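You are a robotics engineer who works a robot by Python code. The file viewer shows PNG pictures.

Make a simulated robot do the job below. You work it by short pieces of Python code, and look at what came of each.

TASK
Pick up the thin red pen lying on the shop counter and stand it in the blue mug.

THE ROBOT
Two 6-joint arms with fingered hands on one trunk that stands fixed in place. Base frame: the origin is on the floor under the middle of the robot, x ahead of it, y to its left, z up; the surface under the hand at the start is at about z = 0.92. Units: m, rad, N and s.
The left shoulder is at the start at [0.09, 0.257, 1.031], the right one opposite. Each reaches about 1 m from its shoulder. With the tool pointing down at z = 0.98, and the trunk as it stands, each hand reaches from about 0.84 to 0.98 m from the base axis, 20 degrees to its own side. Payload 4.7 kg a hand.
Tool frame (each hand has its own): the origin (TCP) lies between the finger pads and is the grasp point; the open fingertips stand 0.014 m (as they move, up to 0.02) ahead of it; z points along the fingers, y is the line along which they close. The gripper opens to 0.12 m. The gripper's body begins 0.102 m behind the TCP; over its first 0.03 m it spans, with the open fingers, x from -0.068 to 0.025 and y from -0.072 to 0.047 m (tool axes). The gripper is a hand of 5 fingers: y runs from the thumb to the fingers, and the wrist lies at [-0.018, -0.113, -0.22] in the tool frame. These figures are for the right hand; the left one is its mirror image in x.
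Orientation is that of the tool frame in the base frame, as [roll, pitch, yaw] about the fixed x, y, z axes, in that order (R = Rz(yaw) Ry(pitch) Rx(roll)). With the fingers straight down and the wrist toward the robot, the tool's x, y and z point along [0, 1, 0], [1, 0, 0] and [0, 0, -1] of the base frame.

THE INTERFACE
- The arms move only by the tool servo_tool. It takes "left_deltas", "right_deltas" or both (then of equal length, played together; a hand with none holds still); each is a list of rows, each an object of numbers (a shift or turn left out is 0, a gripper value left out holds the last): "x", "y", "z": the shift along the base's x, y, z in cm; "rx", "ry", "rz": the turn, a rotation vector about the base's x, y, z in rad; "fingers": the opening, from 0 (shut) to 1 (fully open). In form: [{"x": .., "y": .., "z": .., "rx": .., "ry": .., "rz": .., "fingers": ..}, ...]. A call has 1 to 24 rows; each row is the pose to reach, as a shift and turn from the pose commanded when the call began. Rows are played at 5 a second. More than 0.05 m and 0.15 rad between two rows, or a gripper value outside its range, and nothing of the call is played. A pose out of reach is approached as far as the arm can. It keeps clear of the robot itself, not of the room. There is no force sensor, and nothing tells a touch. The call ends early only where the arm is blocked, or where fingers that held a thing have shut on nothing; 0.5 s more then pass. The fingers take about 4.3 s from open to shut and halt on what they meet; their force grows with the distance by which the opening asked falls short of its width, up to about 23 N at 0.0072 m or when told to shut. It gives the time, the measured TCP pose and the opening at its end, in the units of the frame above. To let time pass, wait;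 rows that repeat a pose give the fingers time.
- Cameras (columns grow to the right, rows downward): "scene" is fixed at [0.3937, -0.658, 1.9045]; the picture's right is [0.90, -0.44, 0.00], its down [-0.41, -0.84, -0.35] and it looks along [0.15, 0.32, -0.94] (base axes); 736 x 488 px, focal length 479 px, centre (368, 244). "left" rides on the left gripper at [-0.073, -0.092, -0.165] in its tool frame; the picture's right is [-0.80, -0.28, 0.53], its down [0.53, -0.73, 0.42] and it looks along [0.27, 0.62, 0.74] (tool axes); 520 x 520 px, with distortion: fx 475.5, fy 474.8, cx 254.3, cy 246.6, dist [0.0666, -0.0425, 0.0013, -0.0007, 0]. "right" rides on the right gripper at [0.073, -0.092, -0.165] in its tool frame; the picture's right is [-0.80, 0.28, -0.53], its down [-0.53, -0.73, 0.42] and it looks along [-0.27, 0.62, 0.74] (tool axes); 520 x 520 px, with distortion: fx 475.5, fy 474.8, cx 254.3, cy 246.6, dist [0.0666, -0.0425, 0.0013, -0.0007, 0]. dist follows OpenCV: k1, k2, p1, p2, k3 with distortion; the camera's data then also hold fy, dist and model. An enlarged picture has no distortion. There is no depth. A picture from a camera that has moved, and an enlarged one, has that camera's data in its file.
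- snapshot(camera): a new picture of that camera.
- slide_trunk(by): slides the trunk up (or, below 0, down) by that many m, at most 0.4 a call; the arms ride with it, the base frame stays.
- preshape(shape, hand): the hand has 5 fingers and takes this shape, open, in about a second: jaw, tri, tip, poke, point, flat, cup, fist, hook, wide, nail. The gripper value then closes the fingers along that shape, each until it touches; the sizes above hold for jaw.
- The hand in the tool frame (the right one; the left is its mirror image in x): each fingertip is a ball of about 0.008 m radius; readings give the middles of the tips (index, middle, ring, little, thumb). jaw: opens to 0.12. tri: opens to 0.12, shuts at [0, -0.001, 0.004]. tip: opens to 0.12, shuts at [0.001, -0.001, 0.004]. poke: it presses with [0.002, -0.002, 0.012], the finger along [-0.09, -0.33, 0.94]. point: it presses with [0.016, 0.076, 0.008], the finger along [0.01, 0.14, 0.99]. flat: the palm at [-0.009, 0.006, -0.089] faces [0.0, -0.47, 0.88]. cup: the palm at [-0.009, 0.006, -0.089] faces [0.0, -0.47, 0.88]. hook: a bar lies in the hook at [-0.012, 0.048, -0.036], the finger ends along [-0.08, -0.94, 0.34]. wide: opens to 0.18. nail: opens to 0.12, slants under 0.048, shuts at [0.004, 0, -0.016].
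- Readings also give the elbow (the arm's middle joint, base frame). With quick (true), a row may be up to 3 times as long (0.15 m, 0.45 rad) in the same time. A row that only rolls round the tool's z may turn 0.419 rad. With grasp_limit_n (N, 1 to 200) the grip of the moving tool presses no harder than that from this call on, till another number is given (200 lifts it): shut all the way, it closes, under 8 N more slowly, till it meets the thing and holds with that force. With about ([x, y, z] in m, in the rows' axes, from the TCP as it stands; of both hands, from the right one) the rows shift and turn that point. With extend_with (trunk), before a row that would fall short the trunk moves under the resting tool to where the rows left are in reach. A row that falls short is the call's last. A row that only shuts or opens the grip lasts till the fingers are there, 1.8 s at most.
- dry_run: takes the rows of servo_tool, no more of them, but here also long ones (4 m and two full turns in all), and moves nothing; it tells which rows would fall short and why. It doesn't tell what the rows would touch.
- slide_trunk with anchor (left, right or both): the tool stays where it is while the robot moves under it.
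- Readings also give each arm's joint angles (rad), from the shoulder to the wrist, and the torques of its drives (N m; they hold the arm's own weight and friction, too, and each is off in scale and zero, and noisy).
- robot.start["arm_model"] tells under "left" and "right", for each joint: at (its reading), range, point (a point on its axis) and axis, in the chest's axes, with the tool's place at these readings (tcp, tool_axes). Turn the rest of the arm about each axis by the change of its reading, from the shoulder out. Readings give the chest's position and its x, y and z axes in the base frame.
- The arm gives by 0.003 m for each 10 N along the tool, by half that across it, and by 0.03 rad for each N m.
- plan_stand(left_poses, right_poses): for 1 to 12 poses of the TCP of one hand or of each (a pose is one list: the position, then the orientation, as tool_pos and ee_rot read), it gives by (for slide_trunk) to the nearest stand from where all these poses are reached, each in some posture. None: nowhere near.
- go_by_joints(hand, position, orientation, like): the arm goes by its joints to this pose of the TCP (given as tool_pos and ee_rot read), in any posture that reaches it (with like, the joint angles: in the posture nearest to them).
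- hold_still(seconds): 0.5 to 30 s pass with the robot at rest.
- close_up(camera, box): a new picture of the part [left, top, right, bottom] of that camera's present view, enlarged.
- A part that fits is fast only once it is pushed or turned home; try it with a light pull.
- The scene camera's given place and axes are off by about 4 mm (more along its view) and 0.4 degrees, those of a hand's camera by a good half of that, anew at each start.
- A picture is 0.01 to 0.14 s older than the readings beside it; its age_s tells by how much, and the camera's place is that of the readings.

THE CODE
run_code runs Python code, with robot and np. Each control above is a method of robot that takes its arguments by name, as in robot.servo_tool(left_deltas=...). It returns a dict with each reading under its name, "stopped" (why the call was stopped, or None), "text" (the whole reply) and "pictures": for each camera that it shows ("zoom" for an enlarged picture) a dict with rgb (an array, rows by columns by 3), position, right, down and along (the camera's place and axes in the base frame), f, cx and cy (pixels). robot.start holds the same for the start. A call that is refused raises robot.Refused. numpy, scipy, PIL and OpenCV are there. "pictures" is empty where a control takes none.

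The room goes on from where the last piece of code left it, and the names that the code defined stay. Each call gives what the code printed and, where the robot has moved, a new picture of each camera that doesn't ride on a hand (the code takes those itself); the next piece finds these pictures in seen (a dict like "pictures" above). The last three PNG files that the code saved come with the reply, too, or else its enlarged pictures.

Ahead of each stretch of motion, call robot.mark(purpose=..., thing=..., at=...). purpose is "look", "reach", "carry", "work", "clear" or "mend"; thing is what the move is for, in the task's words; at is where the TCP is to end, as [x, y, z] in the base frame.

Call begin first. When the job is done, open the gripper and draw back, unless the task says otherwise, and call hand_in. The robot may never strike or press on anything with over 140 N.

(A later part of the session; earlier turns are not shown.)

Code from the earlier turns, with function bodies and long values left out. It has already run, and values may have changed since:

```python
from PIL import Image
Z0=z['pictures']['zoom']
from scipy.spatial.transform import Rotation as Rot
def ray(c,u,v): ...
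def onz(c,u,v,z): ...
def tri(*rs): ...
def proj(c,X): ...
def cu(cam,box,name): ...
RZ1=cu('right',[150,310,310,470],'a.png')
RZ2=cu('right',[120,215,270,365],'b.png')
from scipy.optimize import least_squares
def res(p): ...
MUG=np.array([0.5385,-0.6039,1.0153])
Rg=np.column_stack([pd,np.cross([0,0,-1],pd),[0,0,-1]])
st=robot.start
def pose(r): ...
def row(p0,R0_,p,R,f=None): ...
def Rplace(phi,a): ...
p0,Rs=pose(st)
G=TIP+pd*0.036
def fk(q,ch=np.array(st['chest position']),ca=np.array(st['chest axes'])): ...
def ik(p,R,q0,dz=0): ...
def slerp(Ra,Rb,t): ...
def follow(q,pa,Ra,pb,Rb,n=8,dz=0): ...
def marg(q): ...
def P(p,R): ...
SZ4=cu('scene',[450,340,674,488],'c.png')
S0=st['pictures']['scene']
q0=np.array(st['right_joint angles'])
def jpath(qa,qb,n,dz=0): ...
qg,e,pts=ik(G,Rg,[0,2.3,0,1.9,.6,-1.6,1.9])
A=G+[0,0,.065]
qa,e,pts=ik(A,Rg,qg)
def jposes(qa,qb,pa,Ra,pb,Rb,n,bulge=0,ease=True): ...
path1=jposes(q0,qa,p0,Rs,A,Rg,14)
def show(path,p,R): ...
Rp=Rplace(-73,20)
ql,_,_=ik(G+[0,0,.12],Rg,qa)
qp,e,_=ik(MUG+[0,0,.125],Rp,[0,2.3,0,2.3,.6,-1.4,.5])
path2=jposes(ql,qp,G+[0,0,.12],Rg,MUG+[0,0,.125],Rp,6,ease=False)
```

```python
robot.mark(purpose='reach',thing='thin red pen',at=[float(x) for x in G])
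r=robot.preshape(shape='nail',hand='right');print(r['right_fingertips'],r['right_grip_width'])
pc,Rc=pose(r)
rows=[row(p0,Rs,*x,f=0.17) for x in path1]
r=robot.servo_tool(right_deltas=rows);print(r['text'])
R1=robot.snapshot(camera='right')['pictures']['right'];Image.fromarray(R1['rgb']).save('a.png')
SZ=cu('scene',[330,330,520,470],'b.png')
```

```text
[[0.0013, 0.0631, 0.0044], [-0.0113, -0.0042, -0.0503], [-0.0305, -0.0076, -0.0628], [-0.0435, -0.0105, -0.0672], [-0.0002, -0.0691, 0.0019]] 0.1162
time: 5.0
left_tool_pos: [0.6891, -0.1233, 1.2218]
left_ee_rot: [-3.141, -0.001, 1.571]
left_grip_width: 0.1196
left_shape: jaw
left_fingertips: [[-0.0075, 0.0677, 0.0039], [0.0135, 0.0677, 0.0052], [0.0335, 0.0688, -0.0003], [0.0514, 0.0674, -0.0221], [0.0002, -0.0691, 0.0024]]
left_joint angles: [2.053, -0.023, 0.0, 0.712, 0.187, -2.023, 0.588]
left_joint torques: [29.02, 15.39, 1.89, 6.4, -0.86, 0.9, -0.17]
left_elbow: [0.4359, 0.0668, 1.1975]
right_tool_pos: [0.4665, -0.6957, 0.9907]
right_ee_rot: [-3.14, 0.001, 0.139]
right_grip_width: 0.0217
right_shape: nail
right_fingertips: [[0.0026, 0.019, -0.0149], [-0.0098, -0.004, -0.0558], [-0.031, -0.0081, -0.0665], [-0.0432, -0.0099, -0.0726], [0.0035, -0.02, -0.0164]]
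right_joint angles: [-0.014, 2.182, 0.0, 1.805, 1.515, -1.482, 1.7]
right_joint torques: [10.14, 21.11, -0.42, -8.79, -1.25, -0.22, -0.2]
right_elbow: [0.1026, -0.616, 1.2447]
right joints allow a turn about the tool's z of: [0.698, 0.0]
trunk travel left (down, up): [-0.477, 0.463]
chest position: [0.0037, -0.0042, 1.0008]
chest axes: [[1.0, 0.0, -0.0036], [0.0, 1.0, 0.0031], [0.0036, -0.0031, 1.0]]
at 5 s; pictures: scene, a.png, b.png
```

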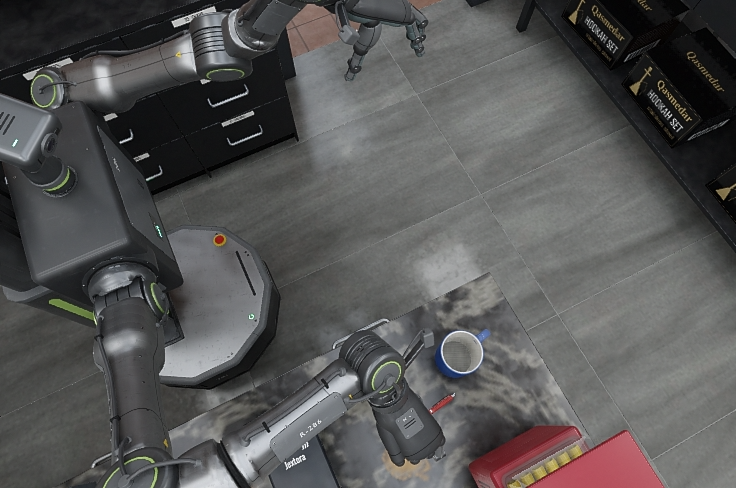

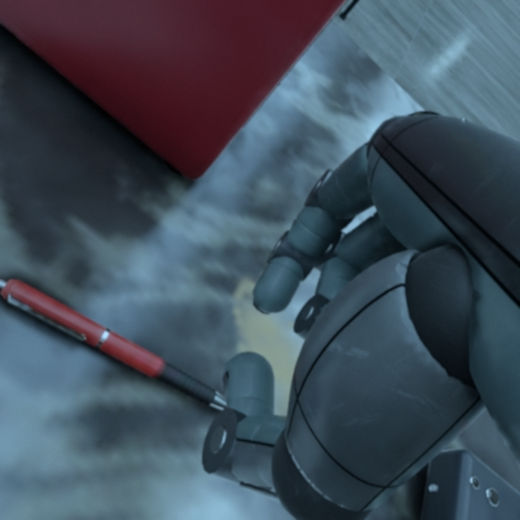

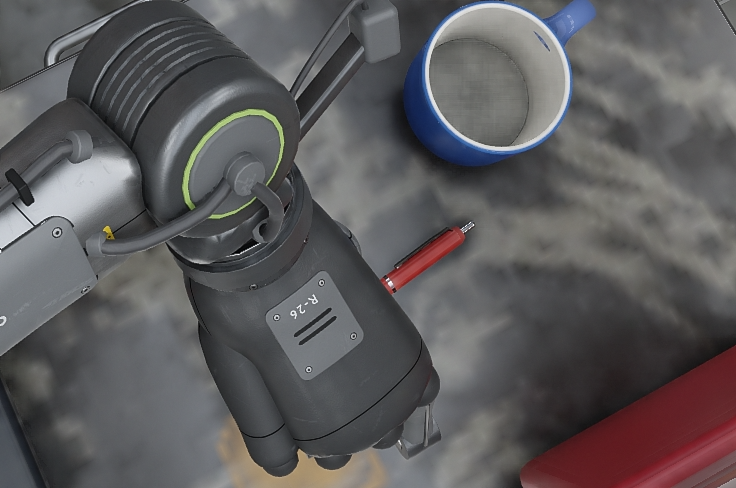

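```python
Z1=cu('scene',[400,310,520,430],'a.png')
print({k:v for k,v in Z1.items() if k!='rgb'})
print('mug',onz(SZ,496,78,1.0153),'handle',onz(SZ,591,6,1.0),'old handle',onz(Z0,457,65,1.0))
print('btn',onz(SZ,473,225,.925),'ring',onz(SZ,389,285,.925))
RZ3=cu('right',[0,230,290,520],'b.png')
for n,uv in [('ring',(104,339)),('rb',(162,370)),('cone',(215,399))]: print(n,onz(R1,*uv,.925))
pc,Rc=pose(r)
for t in r['right_fingertips']: print(pc+Rc@t,proj(R1,pc+Rc@t),proj(RZ3,pc+Rc@t))
```

```text
{'position': array([ 0.3937, -0.658 ,  1.9045]), 'right': array([ 0.8989, -0.4381,  0.    ]), 'down': array([-0.4102, -0.8416, -0.3513]), 'along': array([ 0.1539,  0.3158, -0.9363]), 'f': 1949.4, 'cx': -6.1, 'cy': -268.4, 'age_s': 0.044}
mug [ 0.6011 -0.6231  1.0153] handle [ 0.67   -0.6117  1.    ] old handle [ 0.605  -0.5917  1.    ]
btn [ 0.5701 -0.6844  0.925 ] ring [ 0.5125 -0.6916  0.925 ]
ring [ 0.5106 -0.6903  0.925 ]
rb [ 0.4778 -0.695   0.925 ]
cone [ 0.4453 -0.6994  0.925 ]
[ 0.4717 -0.7142  1.0056] [271.7177 294.6921] [486.6502 118.2862]
[ 0.4563 -0.6932  1.0465] [352.1408 325.636 ] [632.1581 174.0082]
[ 0.4348 -0.6921  1.0572] [423.563  359.2741] [759.6593 233.6322]
[ 0.4224 -0.692   1.0634] [467.1304 378.3179] [836.497  266.8539]
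[ 0.4672 -0.6754  1.0071] [244.3916 377.7075] [437.1264 268.1697]
at 5 s; pictures: a.png, b.png
```

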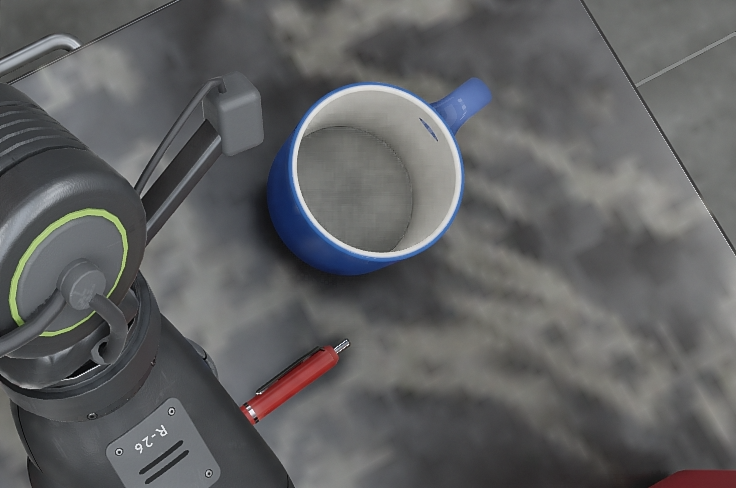

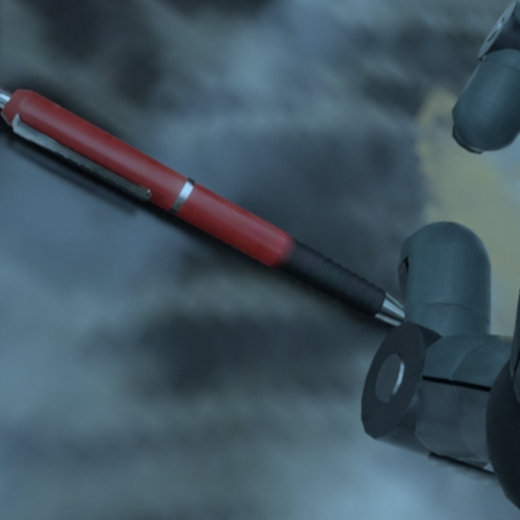

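```python
for n,a,b,c in [('ring',(373.5,344),(257.5,210),(181,197)),('red/black',(322,381),(237,309),(285,253)),('cone',(270,418),(214,416),(379,305))]:
    print(n,tri(ray(Z0,*a),ray(RZ1,*b),ray(RZ3,*c)),onz(RZ3,*c,.925))
rim=[(378,82),(464,172),(378,261),(289,172),(315,108),(440,110),(440,233),(314,235)]
o=least_squares(lambda p:[np.linalg.norm(onz(Z1,u,v,1.0153)[:2]-p[:2])-p[2] for u,v in rim],[.6,-.62,.04]);print(o.x,o.fun)
MUG0=MUG.copy();MUG=np.r_[o.x[:2],1.0153]
for a in (15,25):
  for phi in(-90,-80,-75,-70,-65,-60,-55,-50):
    q,e,pts=ik(MUG+[0,0,.12],Rplace(phi,a),[0,2.3,0,2.3,.6,-1.4,.5])
    q2,e2,pts=ik(MUG+[0,0,.01],Rplace(phi,a),[0,2.3,0,2.3,.6,-1.4,.5])
    print(a,phi,q.round(2),round(e,3),q2.round(2),round(e2,3),pts[3],pts[5])
print(robot.dry_run(right_deltas=[row(pc,Rc,np.array([.463,-.698,z]),Rg) for z in(.96,.93,.908)])['text'])
```

```text
ring (array([ 0.5127, -0.6903,  0.927 ]), [0.0014472039568967556, 0.0009420263196082882, 0.0017183949518856409]) [ 0.5114 -0.6899  0.925 ]
red/black (array([ 0.4804, -0.6945,  0.9277]), [0.0014037772398301275, 0.0005881767971423188, 0.0015647248560254235]) [ 0.4787 -0.6946  0.925 ]
cone (array([ 0.4484, -0.6988,  0.9271]), [0.0012057739941066172, 0.0001535281902236226, 0.001313766876371686]) [ 0.4468 -0.6988  0.925 ]
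[ 0.6021 -0.6225  0.0395] [ 0.0003 -0.0002  0.0001 -0.0002 -0.0015  0.0014 -0.0014  0.0015]
15 -90 [-0.17  2.57  0.    2.02  0.8  -1.    0.7 ] 0.053 [-0.38  2.57  0.    2.12  0.58 -1.07  1.  ] 0.057 [ 0.1931 -0.5094  1.3306] [ 0.4324 -0.4614  1.1121]
15 -80 [-0.16  2.57  0.    2.03  0.74 -0.91  0.69] 0.021 [-0.39  2.57  0.    2.14  0.47 -1.02  1.02] 0.026 [ 0.1958 -0.5099  1.3292] [ 0.4297 -0.4602  1.1052]
15 -75 [-0.16  2.57  0.    2.03  0.72 -0.86  0.68] 0.005 [-0.4   2.57  0.    2.14  0.41 -0.99  1.04] 0.011 [ 0.1975 -0.5102  1.3282] [ 0.4291 -0.4603  1.1018]
15 -70 [-0.12  2.5   0.    2.04  0.68 -0.82  0.62] 0.0 [-0.39  2.53  0.    2.15  0.34 -0.97  1.02] 0.0 [ 0.1904 -0.5222  1.3219] [ 0.4244 -0.4657  1.0996]
15 -65 [-0.04  2.38  0.    2.05  0.66 -0.79  0.49] 0.0 [-0.32  2.41  0.    2.16  0.27 -0.92  0.91] 0.0 [ 0.1632 -0.5597  1.2988] [ 0.4114 -0.4818  1.0996]
15 -60 [ 0.06  2.25  0.    2.06  0.69 -0.77  0.3 ] 0.0 [-0.24  2.26  0.    2.17  0.25 -0.86  0.73] 0.0 [ 0.1341 -0.6007  1.262 ] [ 0.3998 -0.499   1.0996]
15 -55 [ 0.25  2.01  0.    2.06  0.8  -0.83 -0.05] 0.0 [-0.05  2.    0.    2.17  0.37 -0.82  0.35] 0.0 [ 0.1039 -0.656   1.1789] [ 0.3898 -0.5171  1.0996]
15 -50 [ 0.33  1.92  0.    2.03  0.89 -0.83 -0.23] 0.012 [ 0.01  1.92  0.    2.15  0.42 -0.77  0.2 ] 0.013 [ 0.1022 -0.669   1.1478] [ 0.393  -0.5264  1.0984]
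25 -90 [-0.13  2.57  0.    1.94  1.02 -0.88  0.61] 0.047 [-0.33  2.57  0.    2.06  0.76 -0.92  0.96] 0.046 [ 0.1827 -0.5078  1.3359] [ 0.443  -0.468   1.1409]
25 -80 [-0.13  2.57  0.    1.94  1.   -0.78  0.56] 0.017 [-0.34  2.57  0.    2.07  0.66 -0.85  0.96] 0.016 [ 0.1843 -0.508   1.3351] [ 0.4416 -0.4671  1.1365]
25 -75 [-0.13  2.57  0.    1.93  0.99 -0.73  0.53] 0.002 [-0.35  2.57  0.    2.07  0.61 -0.82  0.97] 0.001 [ 0.1853 -0.5082  1.3346] [ 0.4417 -0.4674  1.1348]
25 -70 [-0.08  2.49  0.    1.94  0.97 -0.7   0.44] 0.0 [-0.29  2.47  0.    2.09  0.55 -0.78  0.88] 0.0 [ 0.1647 -0.5379  1.3184] [ 0.4298 -0.4808  1.1346]
25 -65 [-0.01  2.4   0.    1.95  0.98 -0.67  0.3 ] 0.0 [-0.23  2.36  0.    2.1   0.53 -0.75  0.74] 0.0 [ 0.1415 -0.5722  1.293 ] [ 0.4182 -0.4964  1.1346]
25 -60 [ 0.07  2.29  0.    1.96  1.03 -0.66  0.13] 0.0 [-0.13  2.22  0.    2.1   0.57 -0.71  0.53] 0.0 [ 0.1186 -0.6093  1.2546] [ 0.4079 -0.5129  1.1346]
25 -55 [ 0.17  2.16  0.    1.95  1.11 -0.68 -0.09] 0.0 [ 0.09  1.94  0.    2.1   0.74 -0.8   0.08] 0.0 [ 0.1014 -0.6653  1.1582] [ 0.399  -0.5303  1.1346]
25 -50 [ 0.39  1.92  0.    1.94  1.19 -0.86 -0.39] 0.002 [ 0.1   1.92  0.    2.07  0.8  -0.73 -0.02] 0.012 [ 0.1021 -0.6681  1.1508] [ 0.4035 -0.5402  1.1359]
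every row is in reach
right fingertips at the last pose, as now bent (base frame): [[0.468, -0.717, 0.924], [0.452, -0.695, 0.965], [0.431, -0.694, 0.975], [0.418, -0.694, 0.982], [0.462, -0.678, 0.926]]
at 5 s; pictures: scene
```

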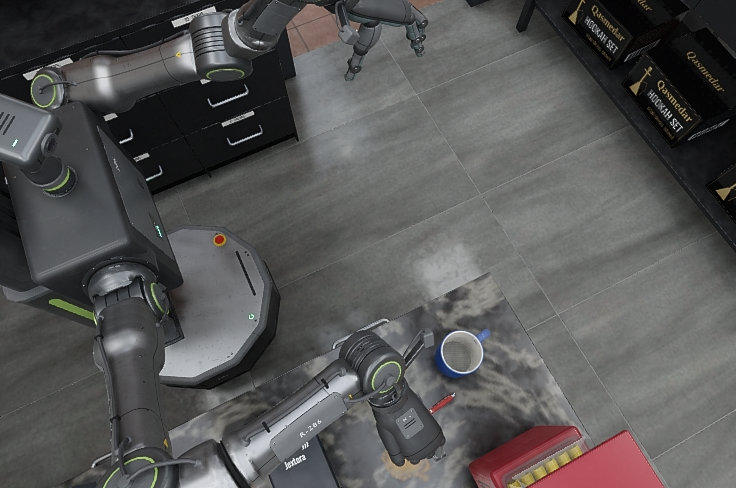

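```python
T=np.array([0.465,-0.6974,0.9125])
robot.mark(purpose='reach',thing='thin red pen',at=[float(x) for x in T])
def brief(r):
    for k in('stopped','time','right_tool_pos','right_ee_rot','right_grip_width','right_fingertips','right_joint angles','right_joint torques','chest position'):print(k,r[k])
rows=[row(pc,Rc,pc+(T-pc)*np.array([min(1,t*1.4),min(1,t*1.4),t]),Rc) for t in(.2,.45,.68,.84,.94,1)]
r=robot.servo_tool(right_deltas=rows);brief(r)
R2=robot.snapshot(camera='right')['pictures']['right'];Image.fromarray(R2['rgb']).save('a.png')
RZ4=cu('right',[170,250,350,430],'b.png')
```

```text
stopped None
time 6.5
right_tool_pos [0.4636, -0.6971, 0.9132]
right_ee_rot [-3.14, 0.0, 0.139]
right_grip_width 0.0219
right_fingertips [[0.0026, 0.019, -0.0149], [-0.0098, -0.004, -0.0558], [-0.031, -0.0081, -0.0665], [-0.0432, -0.0099, -0.0726], [0.0035, -0.02, -0.0164]]
right_joint angles [-0.133, 2.112, 0.0, 1.894, 1.4, -1.407, 1.831]
right_joint torques [9.63, 21.11, -0.19, -7.76, -1.04, -0.12, -0.13]
chest position [0.0038, -0.0043, 1.0008]
at 7 s; pictures: scene, a.png, b.png
```

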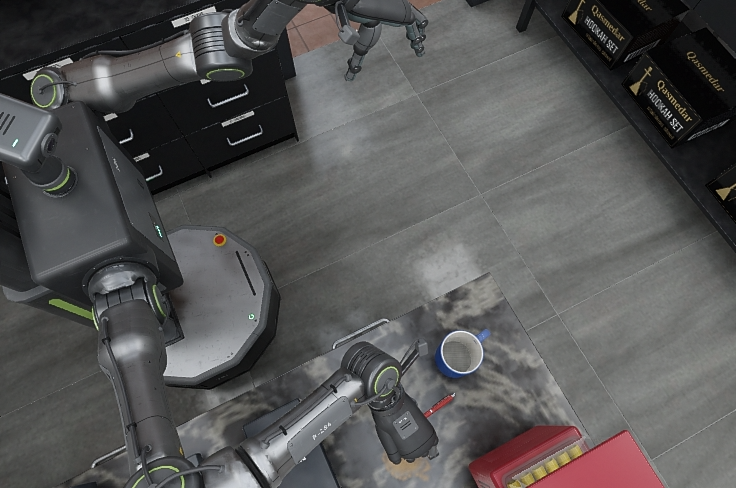

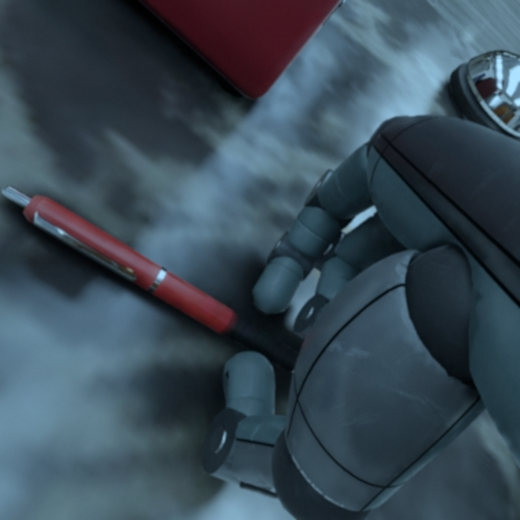

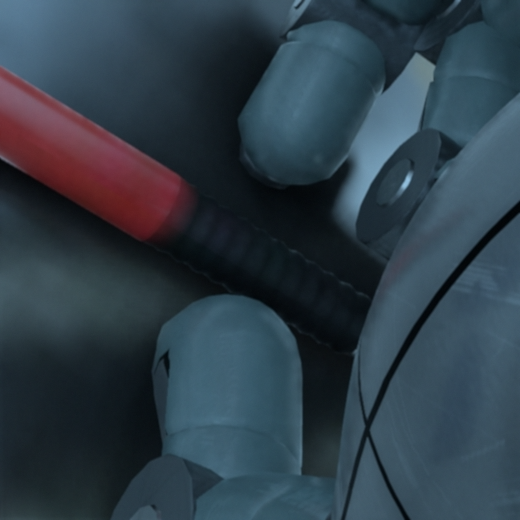

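```python
RZ5=cu('right',[0,140,260,400],'a.png')
print(tri(ray(RZ3,181,197),ray(R2,157,281)))
print(tri(ray(RZ3,285,253),ray(RZ4,176,214)))
print(tri(ray(RZ3,10,106),ray(R2,28,206)))
print(tri(ray(RZ1,257.5,210),ray(R2,157,281)),tri(ray(RZ1,237,309),ray(RZ4,176,214)),tri(ray(RZ1,290.5,54),ray(R2,5,191)))
print(onz(RZ4,176,214,.925),onz(R2,5,191,.925),onz(RZ4,360,325,.925))
pc,Rc=pose(r)
for t in r['right_fingertips']: print(pc+Rc@t,proj(RZ4,pc+Rc@t))
```

```text
(array([ 0.5116, -0.6893,  0.9264]), [0.00016719665380072248, 0.0001671966538006609])
(array([ 0.4795, -0.6935,  0.9276]), [0.00029221049564528257, 0.0002922104956452371])
(array([ 0.5598, -0.6808,  0.9293]), [0.00044979837341262385, 0.00044979837341277174])
(array([ 0.5122, -0.6884,  0.9294]), [0.0007603360438638764, 0.000760336043863948]) (array([ 0.4802, -0.6933,  0.929 ]), [0.0004673367302325402, 0.00046733673023245995]) (array([ 0.5688, -0.6809,  0.929 ]), [0.0008071530574536842, 0.0008071530574537374])
[ 0.479  -0.6953  0.925 ] [ 0.5696 -0.6823  0.925 ] [ 0.4477 -0.6996  0.925 ]
[ 0.4688 -0.7156  0.9281] [300.1645 143.2884]
[ 0.4534 -0.6946  0.969 ] [535.3399 235.7907]
[ 0.4318 -0.6935  0.9797] [739.9099 331.6661]
[ 0.4195 -0.6934  0.9858] [863.1537 385.0559]
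[ 0.4643 -0.6768  0.9296] [222.1928 385.2256]
at 7 s; pictures: a.png
```

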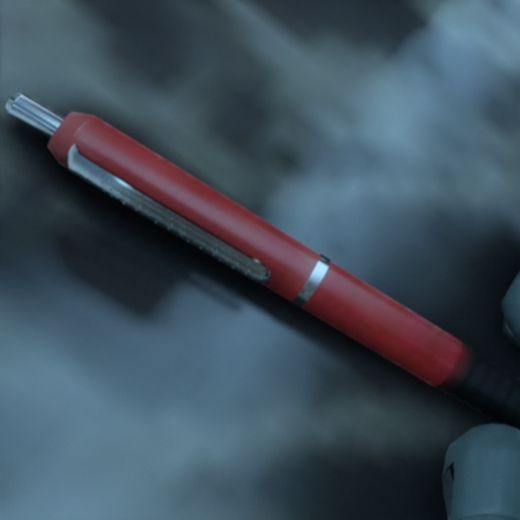

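```python
robot.mark(purpose='reach',thing='thin red pen',at=[0.4636,-0.6971,0.9102])
r=robot.servo_tool(right_deltas=[dict(z=-0.3)]);brief(r)
RZ4=cu('right',[170,250,350,430],'b.png')
```

```text
stopped None
time 7.3
right_tool_pos [0.4634, -0.6983, 0.9141]
right_ee_rot [3.137, -0.003, 0.139]
right_grip_width 0.0213
right_fingertips [[0.0028, 0.0177, -0.0148], [-0.0098, -0.004, -0.0558], [-0.031, -0.0081, -0.0665], [-0.0432, -0.0099, -0.0726], [0.0035, -0.02, -0.0164]]
right_joint angles [-0.138, 2.112, 0.0, 1.894, 1.395, -1.401, 1.836]
right_joint torques [8.69, 18.7, -0.38, -5.47, -0.27, 0.05, -0.24]
chest position [0.0033, -0.0039, 1.0009]
at 7 s; pictures: scene, b.png
```

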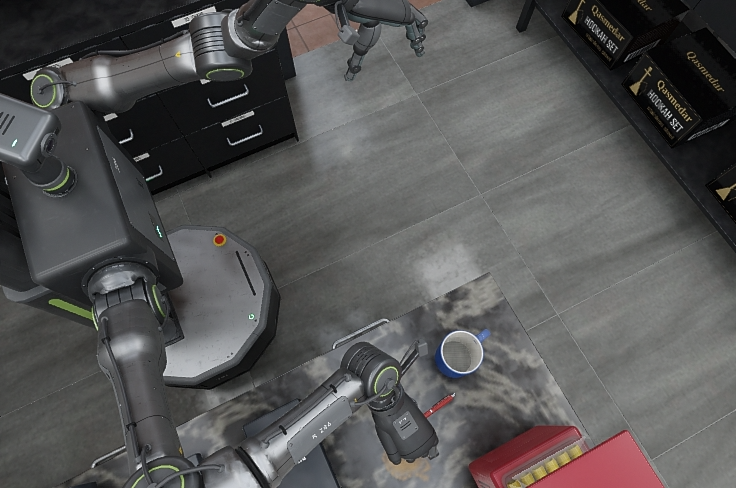

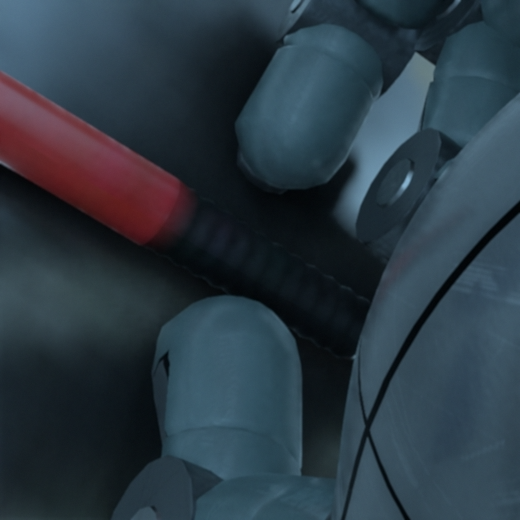

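```python
r=robot.servo_tool(right_deltas=[dict(fingers=0)],grasp_limit_n=5);brief(r)
R3=robot.snapshot(camera='right')['pictures']['right'];Image.fromarray(R3['rgb']).save('a.png')
RZ4=cu('right',[170,250,350,430],'b.png')
```

```text
stopped None
time 9.2
right_tool_pos [0.4646, -0.6983, 0.9122]
right_ee_rot [3.138, -0.001, 0.139]
right_grip_width 0.0062
right_fingertips [[0.0049, 0.0105, -0.0155], [-0.0098, -0.0038, -0.0649], [-0.0293, -0.0086, -0.0733], [-0.0429, -0.0087, -0.0804], [0.0034, -0.0135, -0.0173]]
right_joint angles [-0.138, 2.112, 0.0, 1.895, 1.395, -1.401, 1.836]
right_joint torques [8.33, 20.39, -0.61, -6.43, -0.47, 0.18, -0.26]
chest position [0.0034, -0.0039, 1.0008]
at 9 s; pictures: scene, a.png, b.png
```

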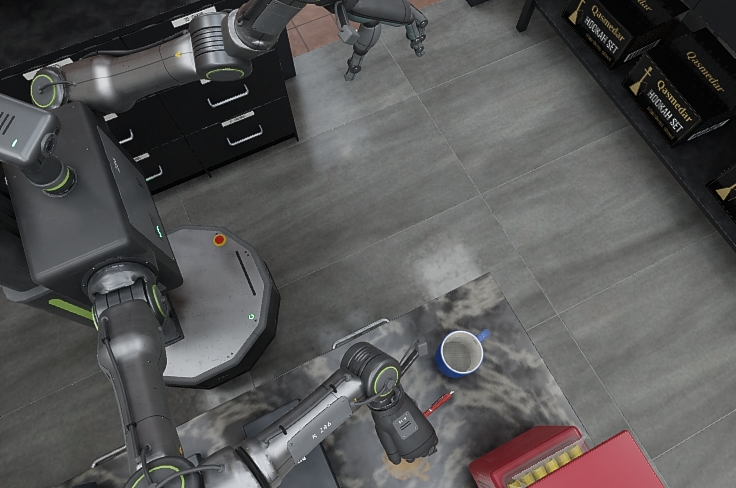

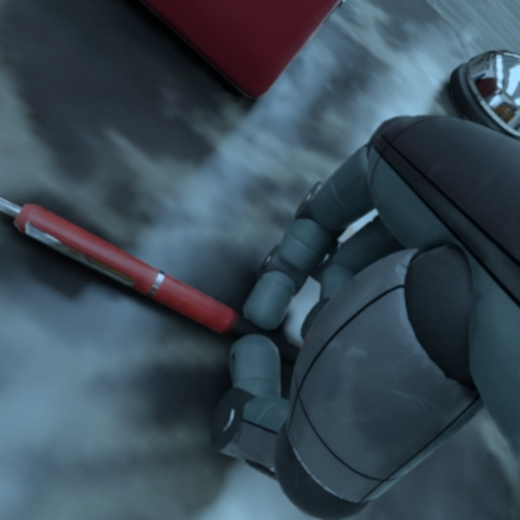

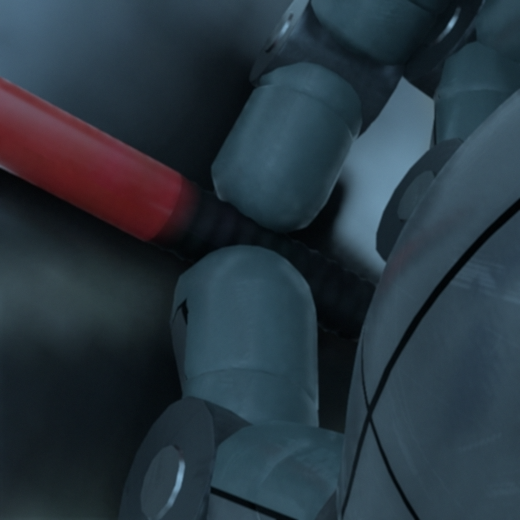

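```python
robot.mark(purpose='carry',thing='thin red pen',at=[float(MUG[0]+.012),float(MUG[1]-.026),1.035])
r=robot.servo_tool(right_deltas=[dict(z=z) for z in(.8,1.6,2.4,3.2,4.0,4.8)]);brief(r)
R4=robot.snapshot(camera='right')['pictures']['right'];Image.fromarray(R4['rgb']).save('a.png')
RZ4=cu('right',[170,250,350,430],'b.png')
Z2=cu('scene',[380,320,530,440],'c.png')
```

```text
stopped None
time 11.0
right_tool_pos [0.4632, -0.6976, 0.9569]
right_ee_rot [-3.139, 0.001, 0.14]
right_grip_width 0.0054
right_fingertips [[0.0049, 0.0105, -0.0155], [-0.0108, -0.003, -0.0667], [-0.0301, -0.0063, -0.076], [-0.0444, -0.0072, -0.0822], [0.0034, -0.0135, -0.0173]]
right_joint angles [-0.031, 2.121, 0.0, 1.85, 1.447, -1.485, 1.751]
right_joint torques [10.24, 22.33, -0.56, -9.07, -1.18, -0.33, -0.21]
chest position [0.0038, -0.0043, 1.0008]
at 11 s; pictures: scene, a.png, b.png, c.png
```

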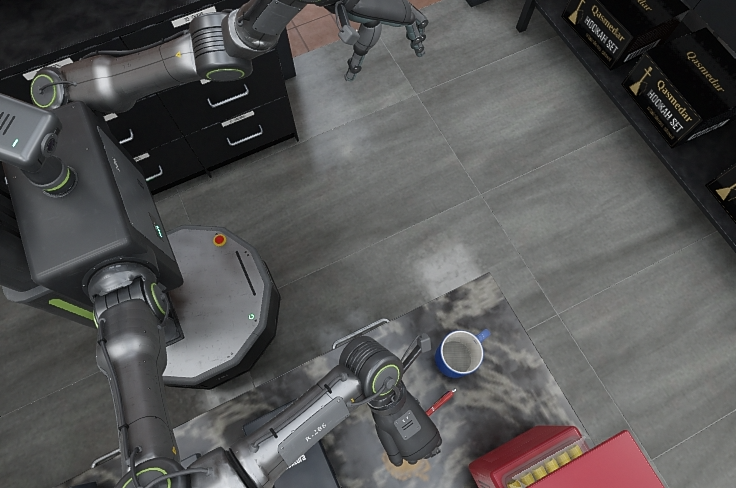

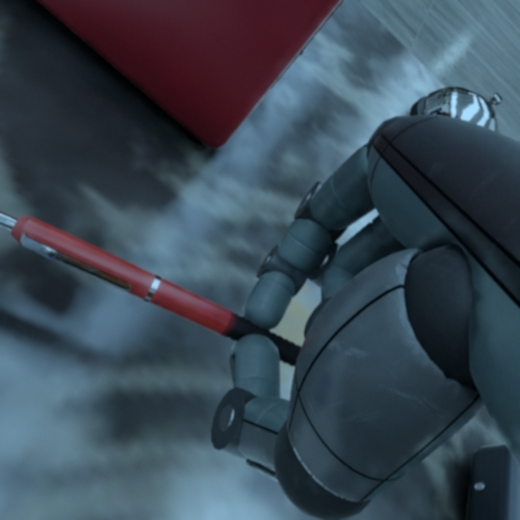

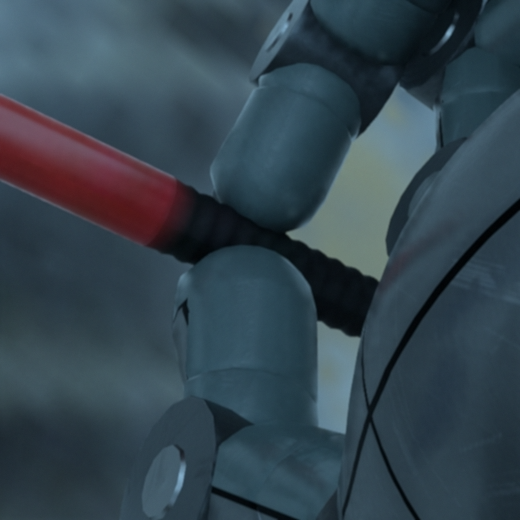

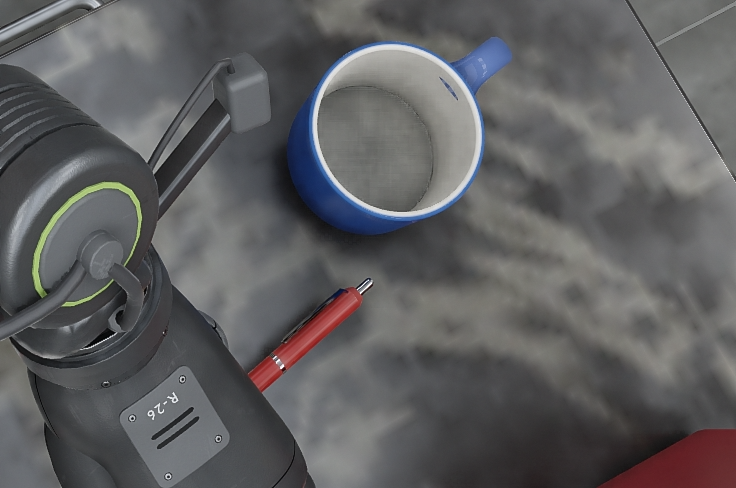

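```python
pc,Rc=pose(r)
X1,e1=tri(ray(R4,152,289),ray(Z2,279,363));X2,e2=tri(ray(R4,17,226),ray(Z2,358,293))
print(X1,e1,X2,e2)
t1=Rc.T@(X1-pc);t2=Rc.T@(X2-pc);print(t1,t2,np.linalg.norm(t2-t1))
pin=np.array([0.004,-0.0015,-0.0135])
d=(t2-pin)/np.linalg.norm(t2-pin);endT=t2+d*0.0095;print('dir',d,'end',endT,np.linalg.norm(endT-pin))
print('mug',onz(Z2,397,131,1.0153))
Rp=Rplace(-63,15)
dw=Rp@d;print('pen dir placed',dw)
# final: button end 12 mm over the counter, 12 mm behind the centre
hdir=np.array([np.cos(np.radians(-63)),np.sin(np.radians(-63)),0])
endAbove=MUG+[0,0,.025]
Pab=endAbove-Rp@endT
qc=np.array(r['right_joint angles'])
qp,e,_=ik(Pab,Rp,[0,2.3,0,2.3,.6,-1.4,.5]);print(qp,e,Pab)
path=jposes(qc,qp,pc,Rc,Pab,Rp,20)
n=len(path)
path3=[]
for i,(p,R) in enumerate(path):
    t=(i+1)/n
    path3.append((p+np.array([0,0,0.055*np.sin(np.pi*t)]),R))
q=qc;pp,RR=pc,Rc
for p,R in path3:
    q,e,pts=ik(p,R,q);E=p+R@endT
    print(p,'end',E,'dmug',round(np.linalg.norm(E[:2]-MUG[:2]),3),q.round(2),round(e,3),round(np.linalg.norm(p-pp),3),round(Rot.from_matrix(R@RR.T).magnitude(),3));pp,RR=p,R
print(robot.dry_run(right_deltas=[row(pc,Rc,*x) for x in path3+[(Pab-[0,0,.11]-hdir*.012,Rp)]])['text'])
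```

```text
[ 0.5121 -0.6876  0.9642] [0.0013486012489608967, 0.0013486012489613418] [ 0.5611 -0.6774  0.9594] [0.0005689961688046482, 0.0005689961688048677]
[ 0.0498 -0.0031 -0.0073] [ 0.0998 -0.0063 -0.0026] 0.05030004906195756
dir [ 0.9924 -0.0501  0.1126] end [ 0.1092 -0.0068 -0.0016] 0.10601884962866195
mug [ 0.6019 -0.6232  1.0153]
pen dir placed [-0.1118  0.1092 -0.9877]
[-0.0674  2.365   0.      1.9447  0.6681 -0.6746  0.4223] 3.1139929972412146e-14 [ 0.6217 -0.646   1.1454]
[ 0.468  -0.6993  0.9698] end [ 0.574  -0.6719  0.9704] dmug 0.057 [-0.06  2.16  0.    1.83  1.45 -1.43  1.7 ] 0.0 0.014 0.056
[ 0.474  -0.7012  0.9837] end [ 0.578  -0.6673  0.9827] dmug 0.051 [-0.05  2.17  0.    1.82  1.44 -1.41  1.64] 0.0 0.015 0.07
[ 0.4809 -0.7032  0.9983] end [ 0.5822 -0.6619  0.9951] dmug 0.044 [-0.04  2.19  0.    1.82  1.42 -1.38  1.57] 0.0 0.016 0.083
[ 0.4886 -0.7051  1.0135] end [ 0.5862 -0.6559  1.007 ] dmug 0.037 [-0.03  2.21  0.    1.81  1.4  -1.35  1.49] 0.0 0.017 0.095
[ 0.4971 -0.7067  1.029 ] end [ 0.5898 -0.6496  1.0181] dmug 0.03 [-0.02  2.23  0.    1.81  1.37 -1.31  1.41] 0.0 0.018 0.106
[ 0.5061 -0.708   1.0445] end [ 0.5928 -0.6432  1.0281] dmug 0.023 [-0.02  2.25  0.    1.8   1.34 -1.26  1.32] 0.0 0.018 0.115
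[ 0.5156 -0.7086  1.0598] end [ 0.5951 -0.637   1.0368] dmug 0.016 [-0.01  2.26  0.    1.8   1.31 -1.21  1.23] 0.0 0.018 0.123
[ 0.5254 -0.7085  1.0747] end [ 0.5966 -0.6313  1.0439] dmug 0.01 [-0.01  2.28  0.    1.8   1.28 -1.16  1.14] 0.0 0.018 0.13
[ 0.5353 -0.7075  1.0889] end [ 0.5975 -0.6264  1.0496] dmug 0.006 [-0.01  2.3   0.    1.8   1.24 -1.11  1.05] 0.0 0.017 0.135
[ 0.5454 -0.7054  1.1021] end [ 0.5978 -0.6225  1.0537] dmug 0.004 [-0.01  2.31  0.    1.81  1.2  -1.05  0.96] 0.0 0.017 0.138
[ 0.5554 -0.7024  1.1142] end [ 0.5977 -0.6196  1.0564] dmug 0.005 [-0.01  2.32  0.    1.81  1.15 -1.    0.88] 0.0 0.016 0.14
[ 0.5653 -0.6982  1.1249] end [ 0.5975 -0.6178  1.0579] dmug 0.007 [-0.01  2.33  0.    1.82  1.11 -0.94  0.8 ] 0.0 0.015 0.14
[ 0.5748 -0.693   1.1339] end [ 0.5973 -0.6171  1.0584] dmug 0.007 [-0.01  2.34  0.    1.83  1.06 -0.89  0.72] 0.0 0.014 0.138
[ 0.5838 -0.6869  1.1412] end [ 0.5972 -0.6171  1.058 ] dmug 0.007 [-0.01  2.35  0.    1.85  1.   -0.85  0.65] 0.0 0.013 0.134
[ 0.5922 -0.6801  1.1466] end [ 0.5974 -0.6177  1.0568] dmug 0.007 [-0.02  2.36  0.    1.86  0.95 -0.8   0.59] 0.0 0.012 0.128
[ 0.5999 -0.6729  1.15  ] end [ 0.598  -0.6187  1.055 ] dmug 0.006 [-0.03  2.36  0.    1.88  0.89 -0.77  0.53] 0.0 0.011 0.121
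[ 0.6068 -0.6655  1.1516] end [ 0.5988 -0.6199  1.0524] dmug 0.004 [-0.03  2.36  0.    1.89  0.84 -0.73  0.49] 0.0 0.01 0.111
[ 0.6128 -0.6583  1.1512] end [ 0.5998 -0.6209  1.0491] dmug 0.003 [-0.04  2.36  0.    1.91  0.78 -0.71  0.46] 0.0 0.009 0.099
[ 0.6178 -0.6516  1.1491] end [ 0.601  -0.6218  1.0451] dmug 0.001 [-0.06  2.37  0.    1.93  0.72 -0.69  0.43] 0.0 0.009 0.085
[ 0.6217 -0.646   1.1454] end [ 0.6021 -0.6225  1.0403] dmug 0.0 [-0.07  2.36  0.    1.94  0.67 -0.67  0.42] 0.0 0.008 0.069
every row is in reach
right fingertips at the last pose, as now bent (base frame): [[0.618, -0.616, 1.036], [0.586, -0.581, 1.064], [0.582, -0.58, 1.086], [0.58, -0.578, 1.101], [0.598, -0.626, 1.038]]
at 11 s; pictures: scene
```

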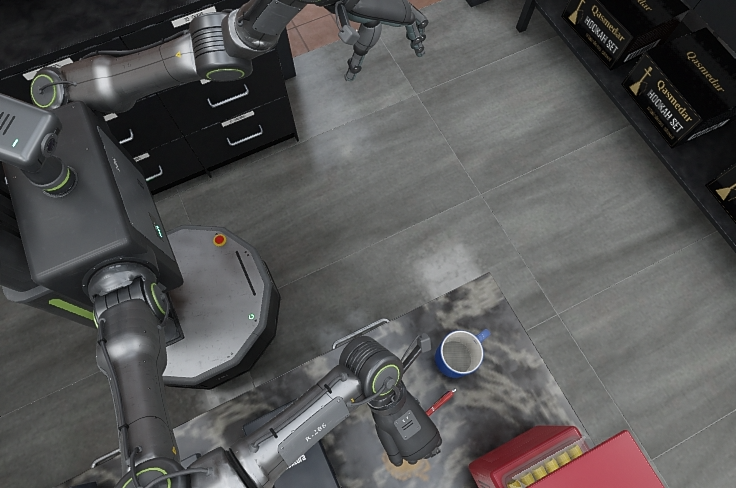

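```python
for uv in [(290,284),(410,285),(580,298),(440,319)]:
    p,dd=ray(SZ4,*uv);print(uv,p+dd*(0.684-p[0])/dd[0])
ss=lambda t:(lambda t:3*t*t-2*t**3)(np.clip(t,0,1))
n=22;path3=[]
for i in range(1,n+1):
    t=i/n
    u=np.clip((i-2)/(n-2),0,1);ur=0.55*u+0.45*ss(u)
    uh=ss((i-2)/(n-2))
    zz=np.interp(i,[0,1,2,3,4,5,6,8,10,13,16,22],[pc[2],.972,.994,1.018,1.042,1.063,1.081,1.108,1.128,1.145,1.150,Pab[2]])
    p=pc+(Pab-pc)*uh;p[2]=zz
    path3.append((p,slerp(Rc,Rp,ur)))
q=qc;pp,RR=pc,Rc
for p,R in path3:
    q,e,pts=ik(p,R,q);E=p+R@endT
    print(p,'end',E,'dmug',round(np.linalg.norm(E[:2]-MUG[:2]),3),q.round(2),round(e,3),round(np.linalg.norm(p-pp),3),round(Rot.from_matrix(R@RR.T).magnitude(),3),(p+R@[-.03,.06,-.04]).round(3));pp,RR=p,R
print(robot.dry_run(right_deltas=[row(pc,Rc,*x) for x in path3+[(Pab-[0,0,.11]-hdir*.012,Rp)]])['text'])
```

```text
(290, 284) [ 0.684  -0.8035  0.9265]
(410, 285) [ 0.684  -0.8033  1.0993]
(580, 298) [ 0.684  -0.8078  1.2548]
(440, 319) [ 0.684  -0.8198  1.1106]
[ 0.4632 -0.6976  0.972 ] end [ 0.5704 -0.6756  0.9735] dmug 0.062 [-0.05  2.16  0.    1.82  1.49 -1.46  1.73] 0.0 0.015 0.0 [ 0.442 -0.761  1.012]
[ 0.4632 -0.6976  0.994 ] end [ 0.5704 -0.6756  0.9955] dmug 0.062 [-0.03  2.18  0.    1.79  1.52 -1.47  1.69] 0.0 0.022 0.0 [ 0.442 -0.761  1.034]
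[ 0.4643 -0.6972  1.018 ] end [ 0.5703 -0.67    1.0162] dmug 0.057 [-0.02  2.23  0.    1.78  1.53 -1.46  1.62] 0.0 0.024 0.067 [ 0.447 -0.76   1.061]
[ 0.4676 -0.6962  1.042 ] end [ 0.5718 -0.663   1.0361] dmug 0.051 [-0.02  2.29  0.    1.76  1.54 -1.44  1.54] 0.0 0.024 0.08 [ 0.455 -0.758  1.088]
[ 0.4728 -0.6945  1.063 ] end [ 0.5743 -0.6549  1.052 ] dmug 0.043 [-0.04  2.34  0.    1.75  1.54 -1.4   1.47] 0.0 0.022 0.092 [ 0.466 -0.754  1.113]
[ 0.4797 -0.6922  1.081 ] end [ 0.5775 -0.6461  1.0641] dmug 0.034 [-0.05  2.39  0.    1.74  1.53 -1.36  1.4 ] 0.0 0.019 0.103 [ 0.479 -0.749  1.135]
[ 0.488  -0.6895  1.0945] end [ 0.581  -0.637   1.0709] dmug 0.026 [-0.06  2.43  0.    1.75  1.51 -1.32  1.33] 0.0 0.016 0.111 [ 0.493 -0.742  1.152]
[ 0.4974 -0.6864  1.108 ] end [ 0.5847 -0.6281  1.077 ] dmug 0.018 [-0.08  2.47  0.    1.75  1.48 -1.27  1.27] 0.0 0.017 0.119 [ 0.509 -0.734  1.169]
[ 0.5079 -0.6831  1.118 ] end [ 0.5882 -0.6197  1.0791] dmug 0.014 [-0.09  2.5   0.    1.77  1.44 -1.22  1.21] 0.0 0.015 0.125 [ 0.526 -0.725  1.181]
[ 0.519  -0.6794  1.128 ] end [ 0.5914 -0.6123  1.0808] dmug 0.015 [-0.1   2.53  0.    1.78  1.39 -1.17  1.15] 0.0 0.015 0.129 [ 0.544 -0.714  1.194]
[ 0.5306 -0.6756  1.1337] end [ 0.5943 -0.6061  1.0782] dmug 0.018 [-0.1   2.55  0.    1.81  1.32 -1.12  1.1 ] 0.0 0.013 0.132 [ 0.561 -0.702  1.201]
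[ 0.5424 -0.6718  1.1393] end [ 0.5968 -0.6013  1.0756] dmug 0.022 [-0.11  2.56  0.    1.83  1.25 -1.07  1.05] 0.0 0.014 0.134 [ 0.578 -0.69   1.207]
[ 0.5543 -0.6679  1.145 ] end [ 0.5989 -0.5981  1.0735] dmug 0.025 [-0.11  2.56  0.    1.85  1.18 -1.02  1.  ] 0.0 0.014 0.134 [ 0.594 -0.677  1.212]
[ 0.5659 -0.6641  1.1467] end [ 0.6008 -0.5966  1.068 ] dmug 0.026 [-0.12  2.56  0.    1.87  1.1  -0.98  0.95] 0.0 0.012 0.132 [ 0.609 -0.664  1.212]
[ 0.577  -0.6605  1.1483] end [ 0.6024 -0.5965  1.0633] dmug 0.026 [-0.12  2.55  0.    1.89  1.02 -0.93  0.9 ] 0.0 0.012 0.129 [ 0.622 -0.651  1.212]
[ 0.5875 -0.6571  1.15  ] end [ 0.6038 -0.5979  1.0594] dmug 0.025 [-0.12  2.54  0.    1.9   0.94 -0.89  0.85] 0.0 0.011 0.125 [ 0.633 -0.639  1.21 ]
[ 0.5969 -0.654   1.1492] end [ 0.6049 -0.6005  1.0541] dmug 0.022 [-0.12  2.52  0.    1.92  0.87 -0.85  0.79] 0.0 0.01 0.119 [ 0.643 -0.627  1.206]
[ 0.6052 -0.6513  1.1485] end [ 0.6056 -0.604   1.0498] dmug 0.019 [-0.12  2.49  0.    1.93  0.8  -0.8   0.73] 0.0 0.009 0.111 [ 0.651 -0.617  1.202]
[ 0.6121 -0.6491  1.1477] end [ 0.606  -0.6083  1.0463] dmug 0.015 [-0.12  2.47  0.    1.93  0.74 -0.76  0.67] 0.0 0.007 0.103 [ 0.657 -0.608  1.197]
[ 0.6172 -0.6474  1.1469] end [ 0.6056 -0.6129  1.0437] dmug 0.01 [-0.11  2.44  0.    1.94  0.7  -0.73  0.59] 0.0 0.006 0.092 [ 0.66  -0.601  1.193]
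[ 0.6205 -0.6463  1.1462] end [ 0.6044 -0.6177  1.0418] dmug 0.005 [-0.09  2.4   0.    1.94  0.68 -0.7   0.51] 0.0 0.004 0.08 [ 0.662 -0.595  1.189]
[ 0.6217 -0.646   1.1454] end [ 0.6021 -0.6225  1.0403] dmug 0.0 [-0.07  2.36  0.    1.94  0.67 -0.67  0.42] 0.0 0.001 0.067 [ 0.661 -0.591  1.185]
every row is in reach
right fingertips at the last pose, as now bent (base frame): [[0.618, -0.616, 1.036], [0.586, -0.581, 1.064], [0.582, -0.58, 1.086], [0.58, -0.578, 1.101], [0.598, -0.626, 1.038]]
at 11 s; pictures: scene
```

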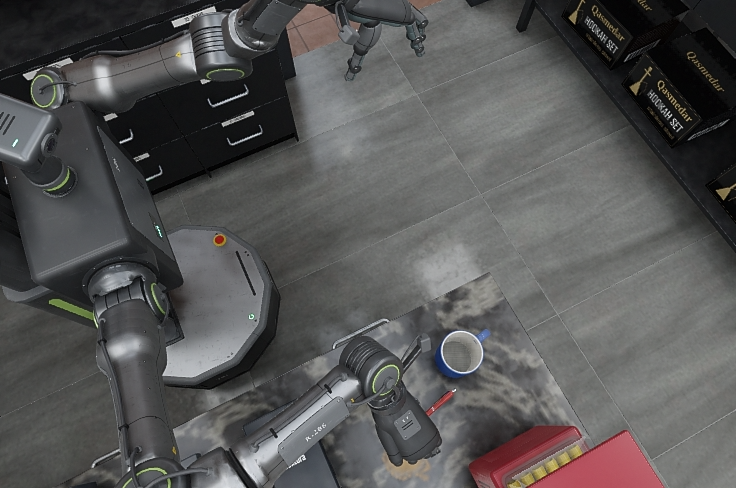

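```python
path4=[(p+np.array([0,-0.018*np.sin(np.pi*max(0,(i-1))/20),0]),R) for i,(p,R) in enumerate(path3)]
rows=[row(pc,Rc,*x) for x in path4]
dr=robot.dry_run(right_deltas=rows)['text'];print(dr)
if dr.startswith('every row'):
    robot.mark(purpose='carry',thing='thin red pen',at=[float(Pab[0]),float(Pab[1]),1.038])
    r=robot.servo_tool(right_deltas=rows);brief(r)
    R5=robot.snapshot(camera='right')['pictures']['right'];Image.fromarray(R5['rgb']).save('a.png')
    Z3=cu('scene',[400,300,550,420],'c.png')
```

```text
every row is in reach
right fingertips at the last pose, as now bent (base frame): [[0.624, -0.627, 1.146], [0.591, -0.592, 1.174], [0.587, -0.59, 1.196], [0.585, -0.589, 1.211], [0.603, -0.637, 1.148]]
stopped None
time 16.0
right_tool_pos [0.6218, -0.6457, 1.1465]
right_ee_rot [3.123, 1.309, 2.028]
right_grip_width 0.0046
right_fingertips [[0.0055, 0.0089, -0.0147], [-0.0108, -0.003, -0.0667], [-0.0301, -0.0063, -0.076], [-0.0444, -0.0072, -0.0822], [0.0039, -0.0137, -0.0164]]
right_joint angles [-0.035, 2.349, 0.0, 1.951, 0.688, -0.686, 0.386]
right_joint torques [11.3, 16.77, -0.2, -12.18, -1.0, -0.41, -0.11]
chest position [0.0039, -0.0038, 1.0008]
at 16 s; pictures: scene, a.png, c.png
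```

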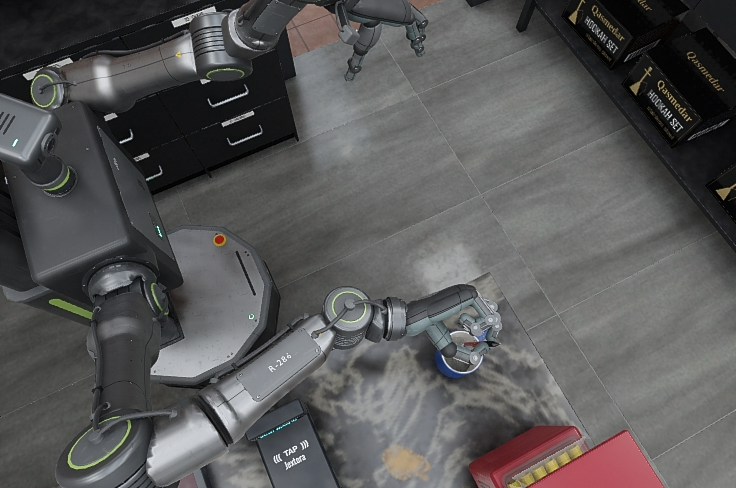

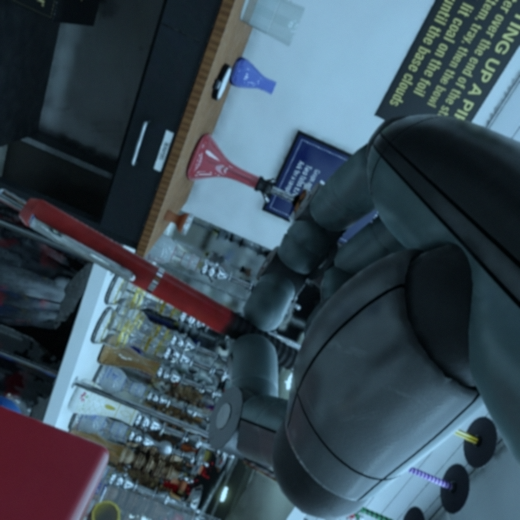

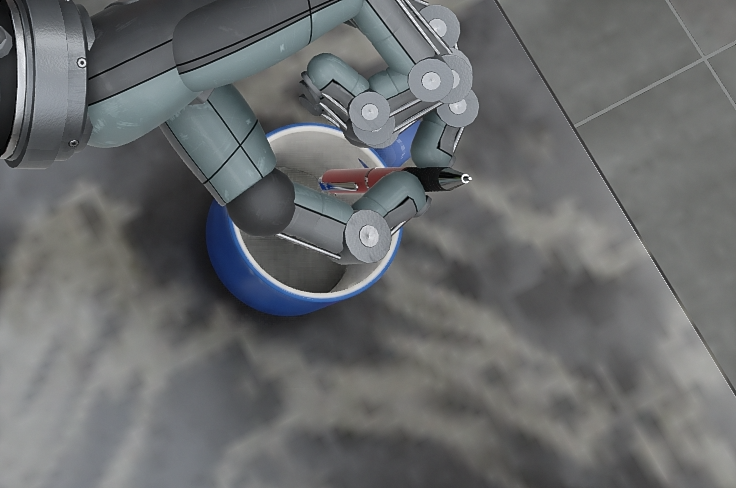

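```python
pc,Rc=pose(r)
X1,e1=tri(ray(R5,156,281),ray(Z3,372,180));X2,e2=tri(ray(R5,24,210),ray(Z3,329,180))
print(X1,e1,X2,e2)
t1=Rc.T@(X1-pc);t2=Rc.T@(X2-pc);print(t1,t2,np.linalg.norm(t2-t1))
pin=np.array([0.0047,-0.0024,-0.012])
d=(t2-pin)/np.linalg.norm(t2-pin);endT=t2+d*0.0095;print('dir',d,Rc@d,'end',endT,pc+Rc@endT,'pinch',pc+Rc@pin)
print('tip predicted px',proj(Z3,pc+Rc@(endT-d*.141)))
for uv in [(310,124),(313,303),(401,232),(225,228)]: print(np.linalg.norm(onz(Z3,*uv,1.0153)[:2]-MUG[:2]))
print('cam',R5['position'])
# thumb base features seen by both cameras
print('thumb knuckle',tri(ray(R5,335,470),ray(Z3,262,203)))
print('thumb joint',tri(ray(R5,245,425),ray(Z3,364,237)))
```

```text
[ 0.6083 -0.6255  1.1031] [0.00017635835870242423, 0.00017635835870247877] [ 0.6042 -0.6162  1.0539] [0.0011446234735727027, 0.0011446234735727802]
[ 0.0481 -0.0029 -0.0121] [ 0.0983 -0.0026 -0.0092] 0.05026286503606736
dir [ 0.9995 -0.0017  0.0301] [-0.1024  0.2055 -0.9733] end [ 0.1078 -0.0026 -0.0089] [ 0.6033 -0.6142  1.0447] pinch [ 0.6138 -0.6354  1.1451]
tip predicted px [463.6231 179.4943]
0.039046362509127006
0.040283495730043854
0.0388242184054334
0.0416763724915828
cam [ 0.4582 -0.5293  1.1188]
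thumb knuckle (array([ 0.5494, -0.6178,  1.169 ]), [0.00048099988887235617, 0.0004809998888723093])
thumb joint (array([ 0.5811, -0.6453,  1.1515]), [0.0010649444698196699, 0.0010649444698195576])
at 16 s; pictures: none, as the robot has not moved
```

```python
fl=[(Z1,345,126),(Z1,412,192),(Z1,392,146),(Z1,397,238),(Z1,310,134)]
fl0=[(RZ2,185,243),(RZ2,245,281),(RZ2,274,345),(Z0,338,102),(Z0,401,165)]
o=least_squares(lambda p:[np.linalg.norm(onz(c,u,v,p[0])[:2]-MUG[:2])-p[1] for c,u,v in fl]+[np.linalg.norm(onz(c,u,v,p[0])[:2]-MUG0[:2])-p[1] for c,u,v in fl0],[.93,.03]);print('floor',o.x,o.fun)
drop=min(0.113,(pc+Rc@endT)[2]-o.x[0]-0.002);print(drop)
rows=[dict(x=-0.2*t,y=0.1*t,z=-100*drop*t) for t in(.07,.19,.34,.5,.65,.78,.88,.95,1)]
dr=robot.dry_run(right_deltas=rows)['text'];print(dr)
if dr.startswith('every row') and drop>0.095:
    robot.mark(purpose='carry',thing='thin red pen',at=[float(pc[0]-.002),float(pc[1]+.001),float(pc[2]-drop)])
    r=robot.servo_tool(right_deltas=rows);brief(r)
    R6=robot.snapshot(camera='right')['pictures']['right'];Image.fromarray(R6['rgb']).save('a.png')
    Z4=cu('scene',[400,300,550,420],'c.png')
```

```text
floor [0.9298 0.0332] [ 0.0004  0.0001  0.0013 -0.0013 -0.     -0.0001 -0.0003 -0.     -0.0009  0.0009]
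0.11282659315555643
every row is in reach
right fingertips at the last pose, as now bent (base frame): [[0.621, -0.627, 1.033], [0.589, -0.591, 1.061], [0.585, -0.589, 1.083], [0.583, -0.588, 1.098], [0.601, -0.635, 1.035]]
stopped None
time 18.3
right_tool_pos [0.6202, -0.6455, 1.0343]
right_ee_rot [3.117, 1.309, 2.022]
right_grip_width 0.0046
right_fingertips [[0.0055, 0.0089, -0.0147], [-0.0108, -0.003, -0.0667], [-0.0301, -0.0063, -0.076], [-0.0444, -0.0072, -0.0822], [0.0039, -0.0137, -0.0164]]
right_joint angles [-0.284, 2.334, 0.0, 2.082, 0.269, -0.813, 0.805]
right_joint torques [12.06, 16.42, -0.45, -9.88, -1.05, -1.48, 0.0]
chest position [0.0049, -0.0017, 0.9994]
at 18 s; pictures: scene, a.png, c.png
```

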